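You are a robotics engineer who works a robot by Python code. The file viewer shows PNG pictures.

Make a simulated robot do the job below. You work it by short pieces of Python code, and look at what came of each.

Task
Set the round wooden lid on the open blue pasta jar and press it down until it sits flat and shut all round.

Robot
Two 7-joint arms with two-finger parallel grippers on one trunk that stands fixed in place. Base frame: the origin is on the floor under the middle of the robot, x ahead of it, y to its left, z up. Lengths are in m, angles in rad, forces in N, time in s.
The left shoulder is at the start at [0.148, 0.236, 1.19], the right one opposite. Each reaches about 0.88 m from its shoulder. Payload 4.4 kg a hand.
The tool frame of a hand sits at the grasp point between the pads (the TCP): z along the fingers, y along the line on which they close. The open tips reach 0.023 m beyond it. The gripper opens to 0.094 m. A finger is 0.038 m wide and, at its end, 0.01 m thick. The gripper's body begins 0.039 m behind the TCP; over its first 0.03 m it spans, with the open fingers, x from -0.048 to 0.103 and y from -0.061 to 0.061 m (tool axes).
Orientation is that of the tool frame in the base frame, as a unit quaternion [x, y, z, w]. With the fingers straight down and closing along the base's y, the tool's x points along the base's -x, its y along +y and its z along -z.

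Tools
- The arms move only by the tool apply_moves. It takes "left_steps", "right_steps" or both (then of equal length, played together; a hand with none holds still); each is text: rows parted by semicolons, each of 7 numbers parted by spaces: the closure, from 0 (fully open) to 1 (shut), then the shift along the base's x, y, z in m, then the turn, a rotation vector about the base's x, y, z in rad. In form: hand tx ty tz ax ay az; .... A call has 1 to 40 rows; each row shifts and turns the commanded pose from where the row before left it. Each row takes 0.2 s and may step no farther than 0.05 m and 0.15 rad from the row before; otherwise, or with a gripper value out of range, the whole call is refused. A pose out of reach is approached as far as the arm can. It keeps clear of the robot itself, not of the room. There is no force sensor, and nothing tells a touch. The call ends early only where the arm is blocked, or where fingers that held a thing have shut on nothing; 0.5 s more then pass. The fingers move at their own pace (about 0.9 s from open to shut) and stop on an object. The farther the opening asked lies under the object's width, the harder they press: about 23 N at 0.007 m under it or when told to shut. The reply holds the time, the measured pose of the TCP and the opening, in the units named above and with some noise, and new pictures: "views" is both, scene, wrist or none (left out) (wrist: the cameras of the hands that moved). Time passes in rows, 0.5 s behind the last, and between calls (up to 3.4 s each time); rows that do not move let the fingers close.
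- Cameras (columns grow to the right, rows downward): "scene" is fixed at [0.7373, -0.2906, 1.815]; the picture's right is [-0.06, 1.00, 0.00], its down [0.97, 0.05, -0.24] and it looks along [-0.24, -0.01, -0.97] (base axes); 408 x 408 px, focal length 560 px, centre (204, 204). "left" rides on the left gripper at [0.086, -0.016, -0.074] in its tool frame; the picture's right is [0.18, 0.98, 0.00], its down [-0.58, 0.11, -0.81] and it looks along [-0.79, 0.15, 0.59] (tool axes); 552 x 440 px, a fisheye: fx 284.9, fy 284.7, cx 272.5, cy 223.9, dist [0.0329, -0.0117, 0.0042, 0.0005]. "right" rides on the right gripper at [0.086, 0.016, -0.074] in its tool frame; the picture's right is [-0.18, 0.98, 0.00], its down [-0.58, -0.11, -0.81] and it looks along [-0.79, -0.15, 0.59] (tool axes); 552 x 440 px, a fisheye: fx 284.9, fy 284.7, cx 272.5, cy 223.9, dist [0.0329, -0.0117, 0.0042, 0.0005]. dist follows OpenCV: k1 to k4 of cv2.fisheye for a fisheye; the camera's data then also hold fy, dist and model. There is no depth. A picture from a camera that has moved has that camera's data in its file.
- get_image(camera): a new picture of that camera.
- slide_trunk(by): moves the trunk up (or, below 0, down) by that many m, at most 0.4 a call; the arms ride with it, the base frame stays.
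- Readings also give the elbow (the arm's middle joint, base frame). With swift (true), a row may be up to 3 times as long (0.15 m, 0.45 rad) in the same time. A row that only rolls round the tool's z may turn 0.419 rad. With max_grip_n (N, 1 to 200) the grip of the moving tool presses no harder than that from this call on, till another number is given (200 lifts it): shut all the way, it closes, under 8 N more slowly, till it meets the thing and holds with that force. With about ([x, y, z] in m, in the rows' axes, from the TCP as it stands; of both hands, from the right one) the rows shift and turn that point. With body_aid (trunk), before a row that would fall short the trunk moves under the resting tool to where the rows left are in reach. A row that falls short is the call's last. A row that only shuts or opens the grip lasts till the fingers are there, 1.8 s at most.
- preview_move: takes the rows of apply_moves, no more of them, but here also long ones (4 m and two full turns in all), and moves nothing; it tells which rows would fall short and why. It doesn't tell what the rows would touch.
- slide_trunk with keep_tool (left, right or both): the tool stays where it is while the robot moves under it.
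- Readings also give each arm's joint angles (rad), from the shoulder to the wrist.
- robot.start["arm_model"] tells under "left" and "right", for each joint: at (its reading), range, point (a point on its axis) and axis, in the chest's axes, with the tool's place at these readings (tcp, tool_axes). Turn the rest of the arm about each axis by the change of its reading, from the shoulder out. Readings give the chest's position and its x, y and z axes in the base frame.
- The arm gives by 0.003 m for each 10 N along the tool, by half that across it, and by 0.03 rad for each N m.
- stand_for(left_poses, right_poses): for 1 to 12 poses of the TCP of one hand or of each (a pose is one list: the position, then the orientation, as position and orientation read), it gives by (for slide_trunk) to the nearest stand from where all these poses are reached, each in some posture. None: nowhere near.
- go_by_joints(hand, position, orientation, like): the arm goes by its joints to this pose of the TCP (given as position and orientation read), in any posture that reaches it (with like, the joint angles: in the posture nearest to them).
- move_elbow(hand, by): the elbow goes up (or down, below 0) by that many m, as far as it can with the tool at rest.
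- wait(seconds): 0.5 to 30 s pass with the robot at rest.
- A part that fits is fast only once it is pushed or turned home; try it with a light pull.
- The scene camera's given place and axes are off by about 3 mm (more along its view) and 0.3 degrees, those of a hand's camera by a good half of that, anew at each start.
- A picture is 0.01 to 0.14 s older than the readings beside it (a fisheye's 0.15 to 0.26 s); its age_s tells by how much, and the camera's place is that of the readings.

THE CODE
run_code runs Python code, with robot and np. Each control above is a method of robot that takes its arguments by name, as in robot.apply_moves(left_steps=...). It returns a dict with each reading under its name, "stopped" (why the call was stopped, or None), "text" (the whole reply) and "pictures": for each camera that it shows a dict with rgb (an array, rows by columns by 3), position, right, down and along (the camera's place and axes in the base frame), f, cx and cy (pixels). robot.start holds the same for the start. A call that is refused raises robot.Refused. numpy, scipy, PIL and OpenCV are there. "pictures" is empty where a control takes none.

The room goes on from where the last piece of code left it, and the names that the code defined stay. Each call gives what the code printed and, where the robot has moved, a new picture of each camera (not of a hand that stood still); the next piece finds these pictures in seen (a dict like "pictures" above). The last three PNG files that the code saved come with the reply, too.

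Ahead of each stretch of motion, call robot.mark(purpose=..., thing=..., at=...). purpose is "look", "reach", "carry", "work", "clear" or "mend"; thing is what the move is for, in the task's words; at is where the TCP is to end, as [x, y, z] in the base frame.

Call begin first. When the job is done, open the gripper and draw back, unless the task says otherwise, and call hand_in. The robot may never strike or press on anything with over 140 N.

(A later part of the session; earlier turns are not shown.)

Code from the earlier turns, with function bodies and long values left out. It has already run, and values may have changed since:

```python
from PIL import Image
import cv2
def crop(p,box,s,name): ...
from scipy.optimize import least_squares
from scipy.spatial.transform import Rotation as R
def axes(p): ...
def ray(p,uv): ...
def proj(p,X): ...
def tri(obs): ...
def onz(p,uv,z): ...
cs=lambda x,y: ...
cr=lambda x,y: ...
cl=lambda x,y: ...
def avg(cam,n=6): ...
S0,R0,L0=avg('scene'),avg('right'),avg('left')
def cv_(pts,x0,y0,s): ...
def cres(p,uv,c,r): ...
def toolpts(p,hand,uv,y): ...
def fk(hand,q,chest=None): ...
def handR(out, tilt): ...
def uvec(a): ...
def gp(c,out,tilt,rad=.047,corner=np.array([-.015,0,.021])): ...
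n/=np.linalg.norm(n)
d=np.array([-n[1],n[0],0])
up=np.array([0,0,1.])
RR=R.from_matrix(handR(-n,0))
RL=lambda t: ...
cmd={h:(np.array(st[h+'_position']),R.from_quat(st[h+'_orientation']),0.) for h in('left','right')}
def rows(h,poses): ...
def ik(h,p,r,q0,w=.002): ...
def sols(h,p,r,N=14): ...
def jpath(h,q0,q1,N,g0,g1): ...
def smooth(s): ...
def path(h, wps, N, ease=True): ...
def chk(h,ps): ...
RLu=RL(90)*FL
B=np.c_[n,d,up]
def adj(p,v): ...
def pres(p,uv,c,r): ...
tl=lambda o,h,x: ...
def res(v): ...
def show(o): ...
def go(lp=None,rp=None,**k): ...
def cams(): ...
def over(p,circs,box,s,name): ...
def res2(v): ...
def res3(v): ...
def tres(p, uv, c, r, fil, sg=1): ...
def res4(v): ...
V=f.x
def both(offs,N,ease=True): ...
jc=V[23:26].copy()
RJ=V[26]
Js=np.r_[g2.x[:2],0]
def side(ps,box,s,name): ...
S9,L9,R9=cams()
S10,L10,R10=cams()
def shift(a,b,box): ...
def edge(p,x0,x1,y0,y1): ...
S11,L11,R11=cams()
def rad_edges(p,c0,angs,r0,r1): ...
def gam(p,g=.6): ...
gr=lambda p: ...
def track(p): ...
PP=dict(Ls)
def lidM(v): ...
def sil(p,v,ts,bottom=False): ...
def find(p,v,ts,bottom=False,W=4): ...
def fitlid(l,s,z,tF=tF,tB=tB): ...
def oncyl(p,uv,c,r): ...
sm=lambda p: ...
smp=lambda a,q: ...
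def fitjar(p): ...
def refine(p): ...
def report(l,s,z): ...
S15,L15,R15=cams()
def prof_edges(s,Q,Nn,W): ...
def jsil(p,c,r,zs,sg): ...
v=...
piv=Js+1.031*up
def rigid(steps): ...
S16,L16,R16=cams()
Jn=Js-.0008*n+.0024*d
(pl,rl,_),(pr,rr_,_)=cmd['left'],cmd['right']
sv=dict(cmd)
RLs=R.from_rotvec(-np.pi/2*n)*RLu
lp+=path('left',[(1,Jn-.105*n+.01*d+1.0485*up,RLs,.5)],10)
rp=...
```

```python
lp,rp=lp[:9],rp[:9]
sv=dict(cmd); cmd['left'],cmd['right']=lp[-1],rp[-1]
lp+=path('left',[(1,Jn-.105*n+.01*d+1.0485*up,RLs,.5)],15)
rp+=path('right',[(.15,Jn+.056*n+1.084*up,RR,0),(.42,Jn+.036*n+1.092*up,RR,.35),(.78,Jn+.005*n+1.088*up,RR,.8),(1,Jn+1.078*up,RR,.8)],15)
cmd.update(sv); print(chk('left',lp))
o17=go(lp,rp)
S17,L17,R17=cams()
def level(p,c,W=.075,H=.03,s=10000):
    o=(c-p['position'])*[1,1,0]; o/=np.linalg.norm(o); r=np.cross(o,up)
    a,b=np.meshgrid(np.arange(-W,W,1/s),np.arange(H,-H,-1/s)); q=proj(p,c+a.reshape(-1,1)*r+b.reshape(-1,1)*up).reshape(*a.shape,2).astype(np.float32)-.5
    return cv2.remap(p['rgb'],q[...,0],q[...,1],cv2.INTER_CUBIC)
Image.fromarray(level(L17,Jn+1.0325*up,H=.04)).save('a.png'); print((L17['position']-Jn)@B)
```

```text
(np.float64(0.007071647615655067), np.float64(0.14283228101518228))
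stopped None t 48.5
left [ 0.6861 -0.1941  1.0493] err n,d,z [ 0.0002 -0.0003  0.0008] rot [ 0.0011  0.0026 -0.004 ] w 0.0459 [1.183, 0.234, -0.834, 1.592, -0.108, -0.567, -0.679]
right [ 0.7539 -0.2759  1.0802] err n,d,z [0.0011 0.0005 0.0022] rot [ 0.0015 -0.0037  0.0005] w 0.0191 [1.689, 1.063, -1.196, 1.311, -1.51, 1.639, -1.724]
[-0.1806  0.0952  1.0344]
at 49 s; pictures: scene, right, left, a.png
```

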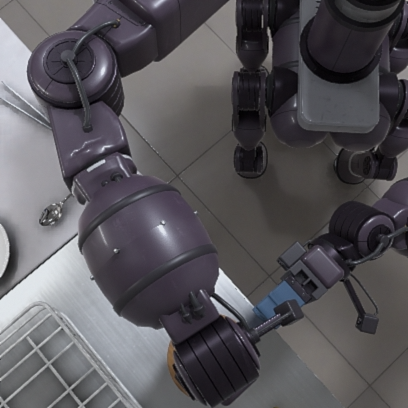

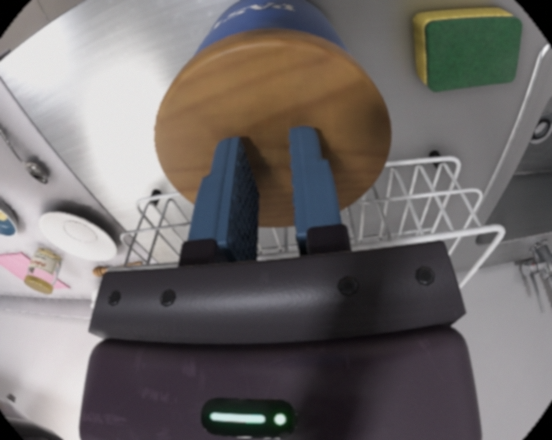

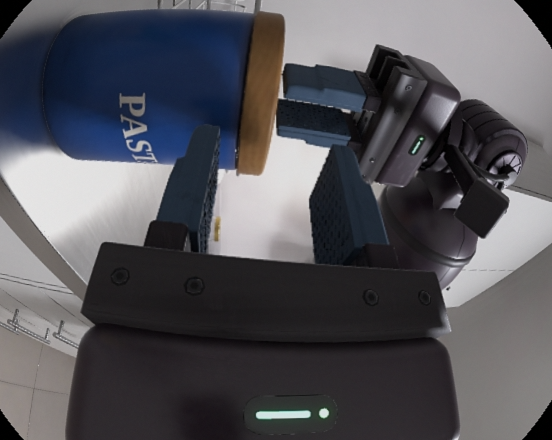

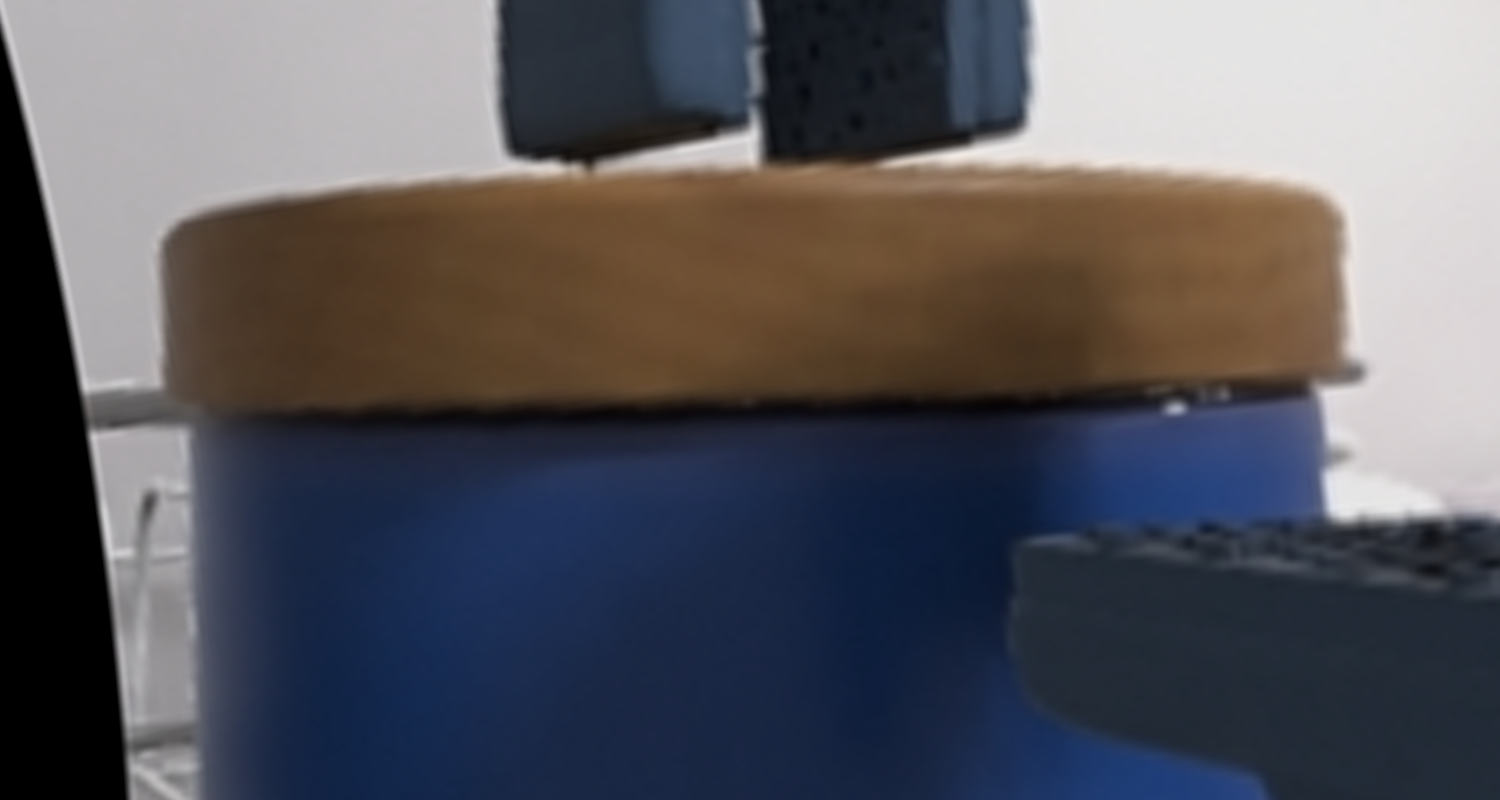

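```python
def gap(p):
    t=shift(L17,p,(114,88,152,158))[0]; 
    a=p['rgb'].astype(float); s=a[...,0]-a[...,2]; out=[]
    for y0,y1 in((22,40),(45,60),(150,166)):
        e=[]
        for y in range(y0,y1):
            x=int(np.nonzero(L17['rgb'][y,235:300,0].astype(int)-L17['rgb'][y,235:300,2]>25)[0].max())+235
            g=a[y,x-7:x+6,2]; g=(g-g[-2:].mean())/(g[:2].mean()-g[-2:].mean()); e.append(g.clip(0,1).sum())
        out.append(np.mean(e))
    return np.array(out),t
print(gap(L17))
robot.mark(purpose='work',thing='round wooden lid',at=(Jn+1.071*up).tolist())
PR=[L17]
for zs in((1.075,1.072,1.069),(1.066,1.063),(1.060,1.057)):
    o=go(None,[(Jn+z*up,RR,.8) for z in zs]); p=adj(avg('left'),V[6:12]); PR.append(p); print('   ',gap(p))
def lv(p):
    q=dict(L17); q['rgb']=p['rgb']; return level(gam(q),Jn+1.038*up,H=.018,s=8000)
Image.fromarray(np.vstack([lv(p) for p in PR])).save('a.png')
```

```text
(array([8.8768, 7.5306, 6.827 ]), array([0., 0.], dtype=float32))
stopped None t 49.3
left [ 0.686  -0.1934  1.0488] err n,d,z [-0.0004  0.0001  0.0003] rot [ 0.0005  0.0013 -0.0008] w 0.0459 [1.182, 0.234, -0.834, 1.592, -0.11, -0.567, -0.679]
right [ 0.7519 -0.2746  1.0732] err n,d,z [-0.0013  0.      0.0042] rot [ 0.0034 -0.0029  0.0005] w 0.0192 [1.679, 1.061, -1.197, 1.312, -1.515, 1.628, -1.724]
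    (array([10.8359,  9.497 ,  5.3535]), array([-0.82, -3.67], dtype=float32))
stopped None t 50.2
left [ 0.6848 -0.194   1.0483] err n,d,z [-0.0008 -0.0012 -0.0002] rot [ 0.0005  0.0013 -0.0008] w 0.0459 [1.18, 0.234, -0.834, 1.59, -0.11, -0.565, -0.677]
right [ 0.7541 -0.2751  1.0723] err n,d,z [0.0006 0.0012 0.0093] rot [ 0.0026 -0.0011  0.0005] w 0.0191 [1.679, 1.058, -1.197, 1.306, -1.515, 1.63, -1.728]
    (array([9.3407, 7.426 , 3.4319]), array([-0.55, -4.34], dtype=float32))
stopped None t 50.7
left [ 0.684  -0.1941  1.0492] err n,d,z [-0.0013 -0.0018  0.0007] rot [ 0.0005  0.0013 -0.0008] w 0.0459 [1.18, 0.234, -0.834, 1.59, -0.11, -0.565, -0.677]
right [ 0.754  -0.2751  1.0722] err n,d,z [0.0006 0.0012 0.0152] rot [ 0.0008 -0.0018 -0.0021] w 0.0191 [1.676, 1.056, -1.197, 1.302, -1.517, 1.627, -1.73]
    (array([9.6401, 7.7312, 3.7501]), array([-0.24, -4.89], dtype=float32))
at 51 s; pictures: scene, right, a.png
```

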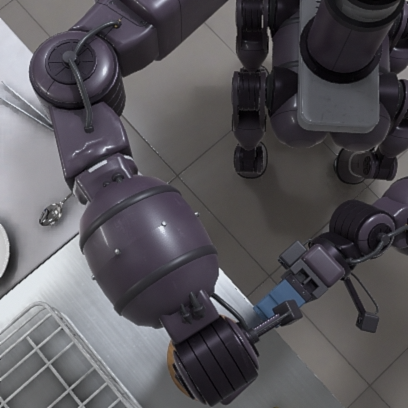

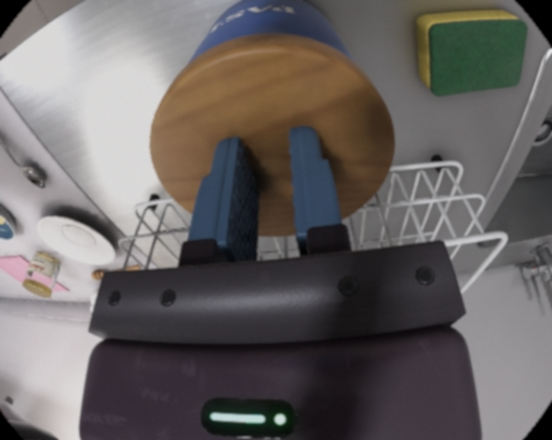

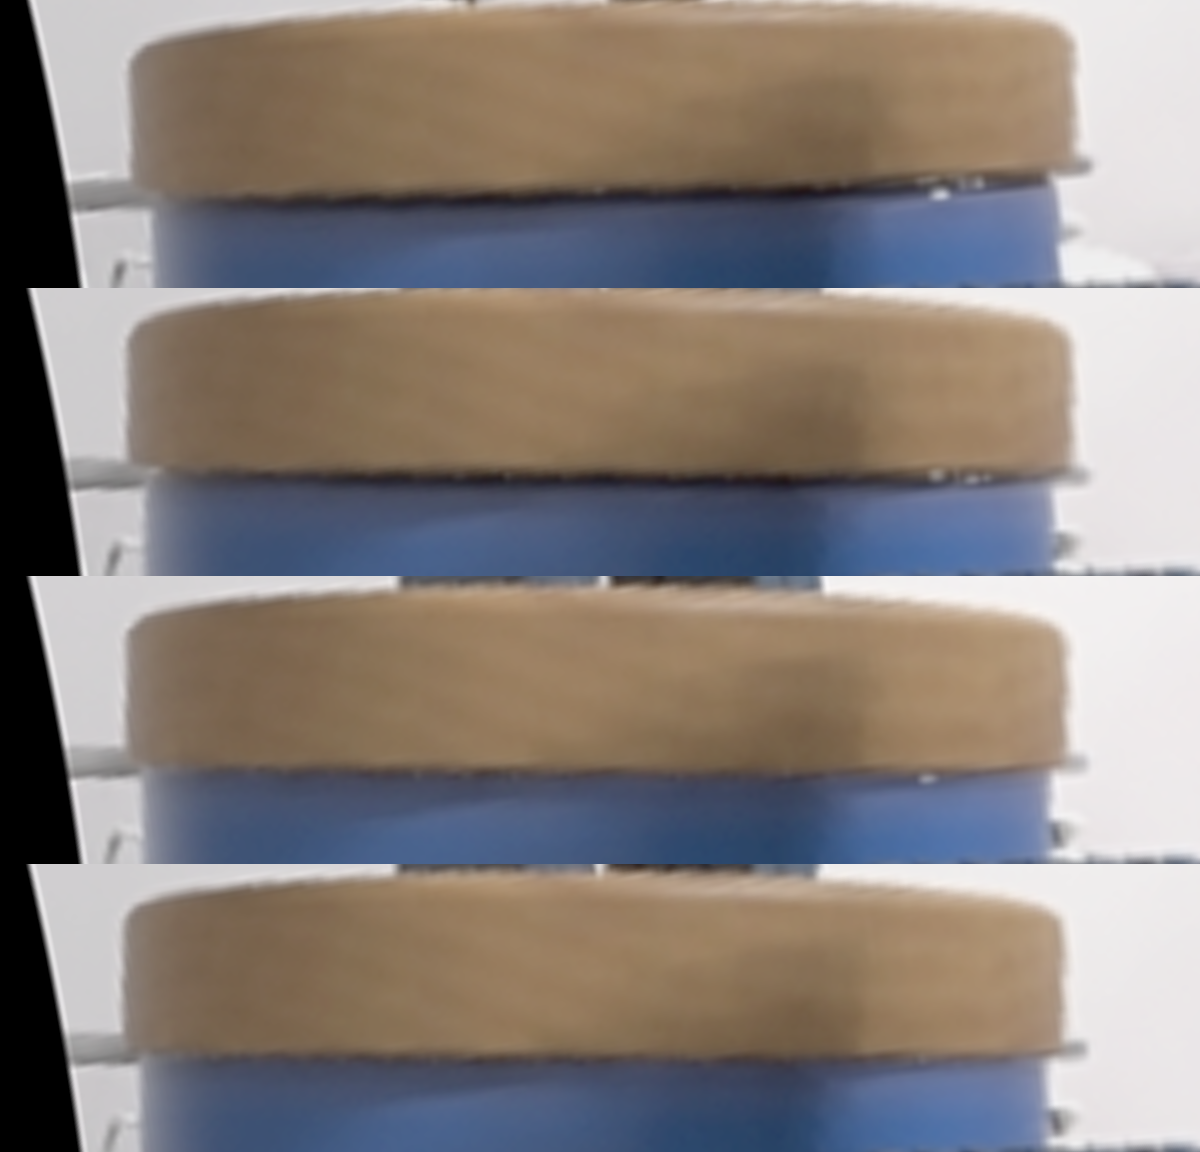

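```python
endR=Jn-.05*n-.10*d+1.19*up
robot.mark(purpose='clear',thing='round wooden lid',at=endR.tolist())
o18=go(None,[(Jn+z*up,RR,g) for z,g in((1.062,.8),(1.069,.8),(1.078,.8),(1.092,.7),(1.108,.5))])
S18,L18,R18=cams()
print('pressed',gap(PR[-1]),'free',gap(L18),'before snap',gap(PR[1]))
Image.fromarray(np.vstack([lv(p) for p in(PR[1],PR[-1],L18)])).save('a.png')
```

```text
stopped None t 53.0
left [ 0.6861 -0.1923  1.0501] err n,d,z [-0.0011  0.0009  0.0016] rot [ 0.0029  0.0034 -0.0021] w 0.0459 [1.187, 0.236, -0.833, 1.597, -0.108, -0.572, -0.679]
right [ 0.7537 -0.2753  1.1092] err n,d,z [0.0005 0.0008 0.0012] rot [-0.0045  0.0003 -0.0021] w 0.0471 [1.749, 1.072, -1.21, 1.293, -1.477, 1.679, -1.731]
pressed (array([9.6401, 7.7312, 3.7501]), array([-0.24, -4.89], dtype=float32)) free (array([7.6631, 5.8642, 3.0491]), array([-1.96, -3.39], dtype=float32)) before snap (array([10.8359,  9.497 ,  5.3535]), array([-0.82, -3.67], dtype=float32))
at 53 s; pictures: scene, right, a.png
```

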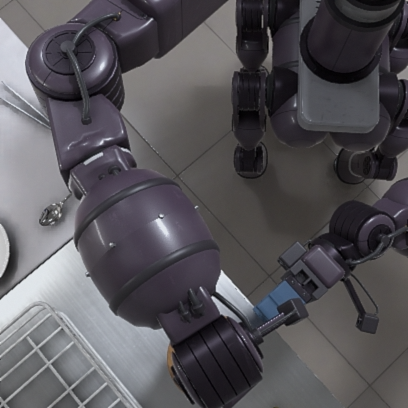

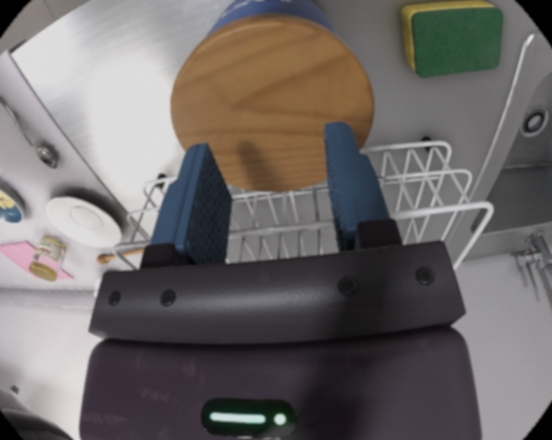

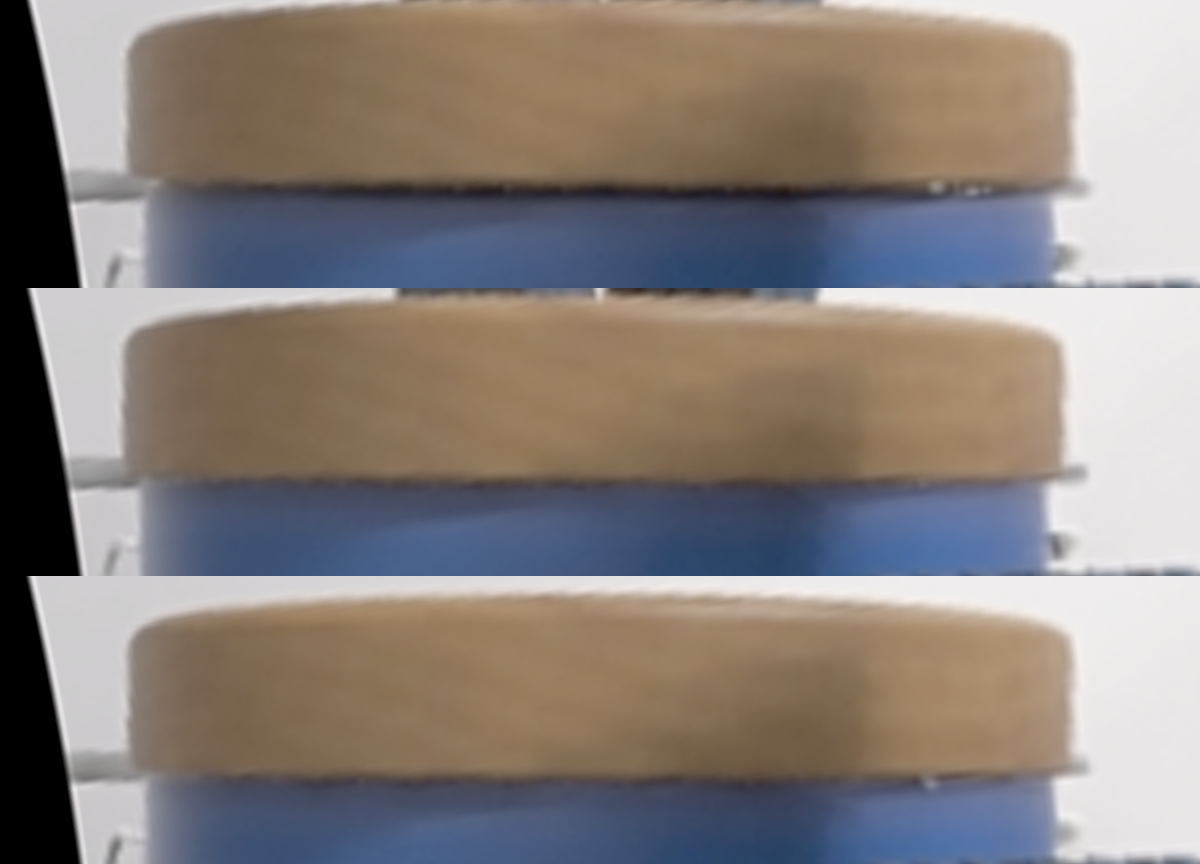

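```python
endR=Jn-.04*n-.15*d+1.19*up
robot.mark(purpose='clear',thing='round wooden lid',at=endR.tolist())
o19=go(path('left',[(1,Jn-.18*n+.03*d+1.0485*up,RLs,0)],9),path('right',[(1,endR,RR,0)],9))
S19,L19,R19=cams()
Image.fromarray(level(gam(L19),Jn+1.02*up,H=.04,s=8000)).save('a.png')
side([S0,S19],(0,60,300,408),2,'b.png')
```

```text
stopped None t 55.9
left [ 0.6478 -0.1257  1.0495] err n,d,z [-0.0004  0.0004  0.001 ] rot [ 0.0002 -0.0032  0.001 ] w 0.0939 [1.073, 0.393, -0.826, 1.859, -0.08, -0.642, -0.688]
right [ 0.6196 -0.3529  1.1912] err n,d,z [0.0016 0.0008 0.0012] rot [-0.0026  0.0011  0.0005] w 0.094 [1.731, 1.485, -1.084, 1.74, -1.306, 1.78, -1.648]
at 56 s; pictures: scene, right, left, a.png, b.png
```

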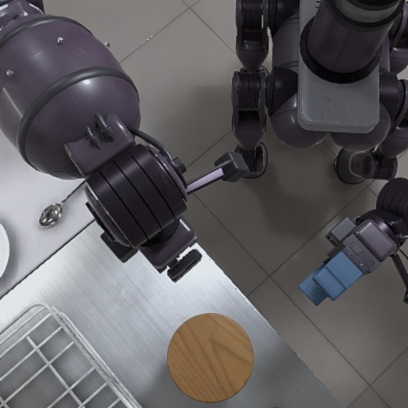

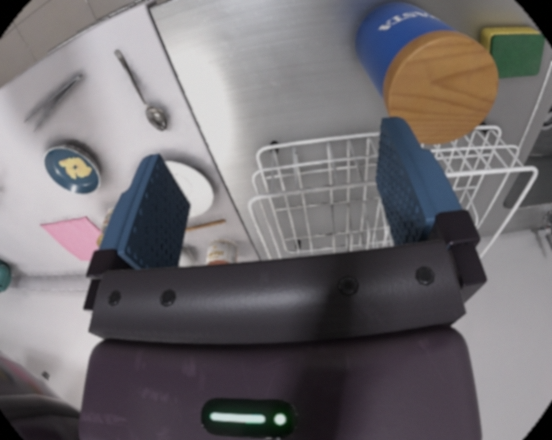

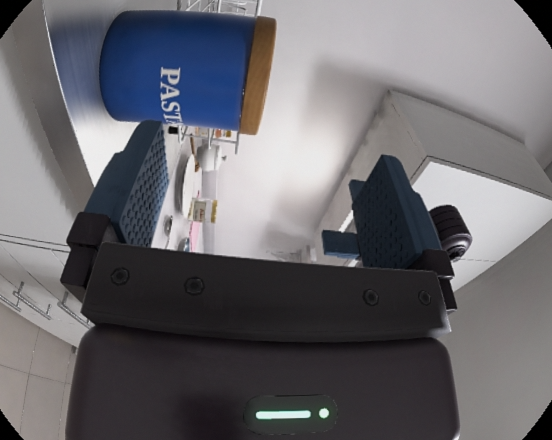

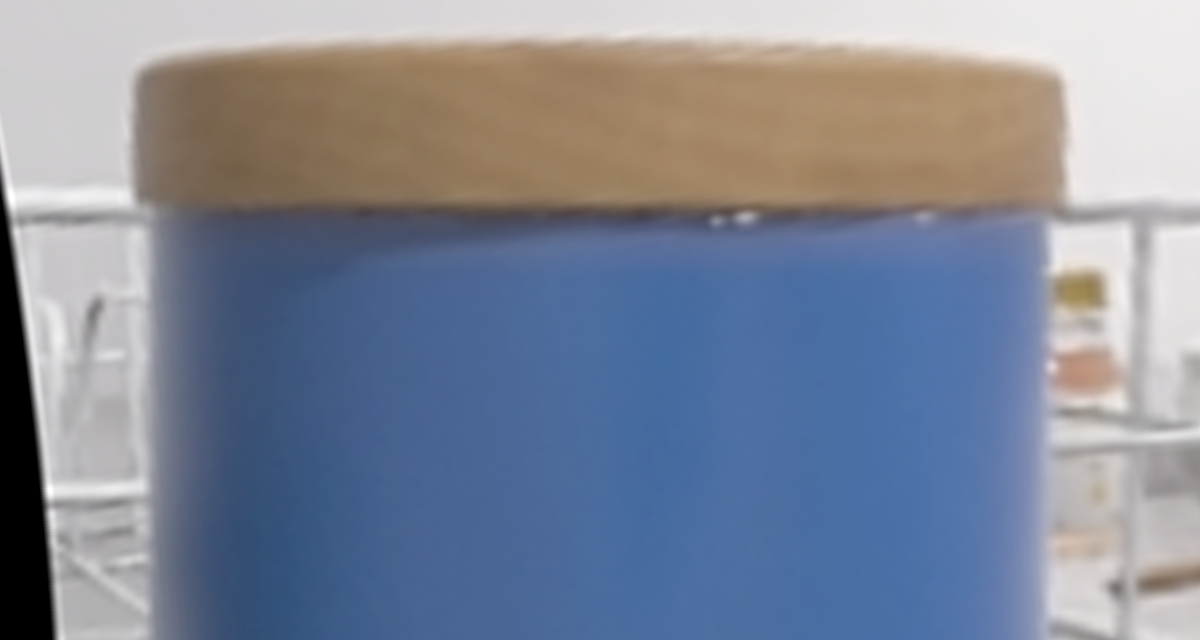

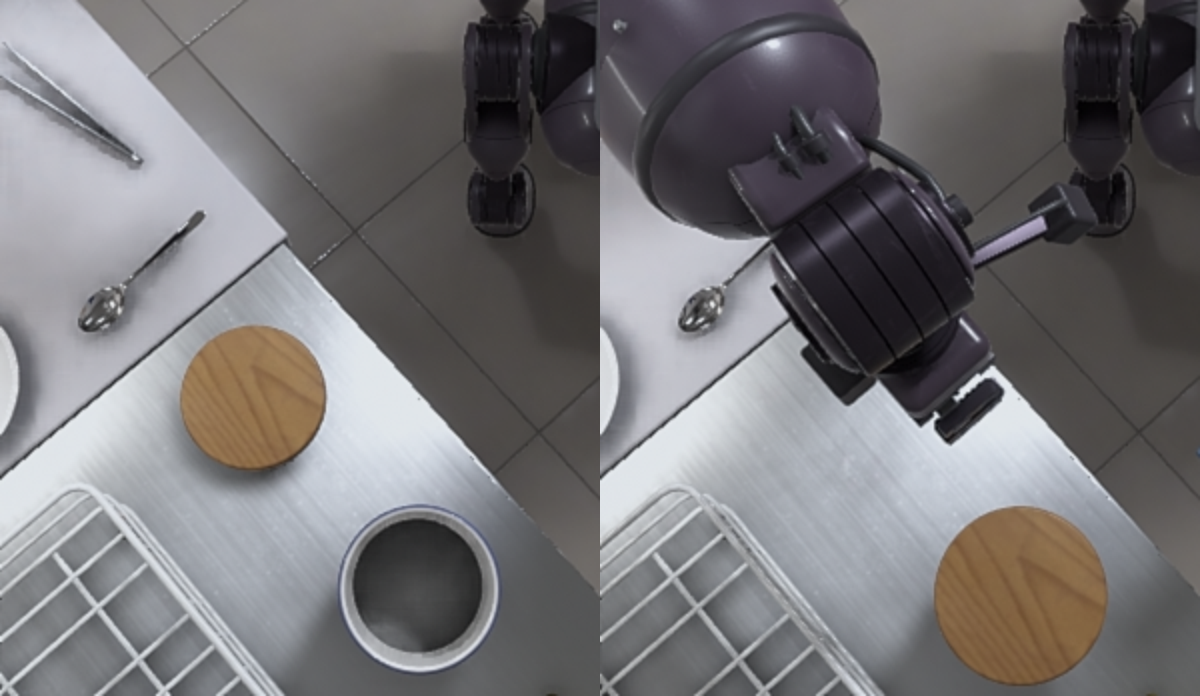

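Request:
hand_in()

```text
Handed in.
```

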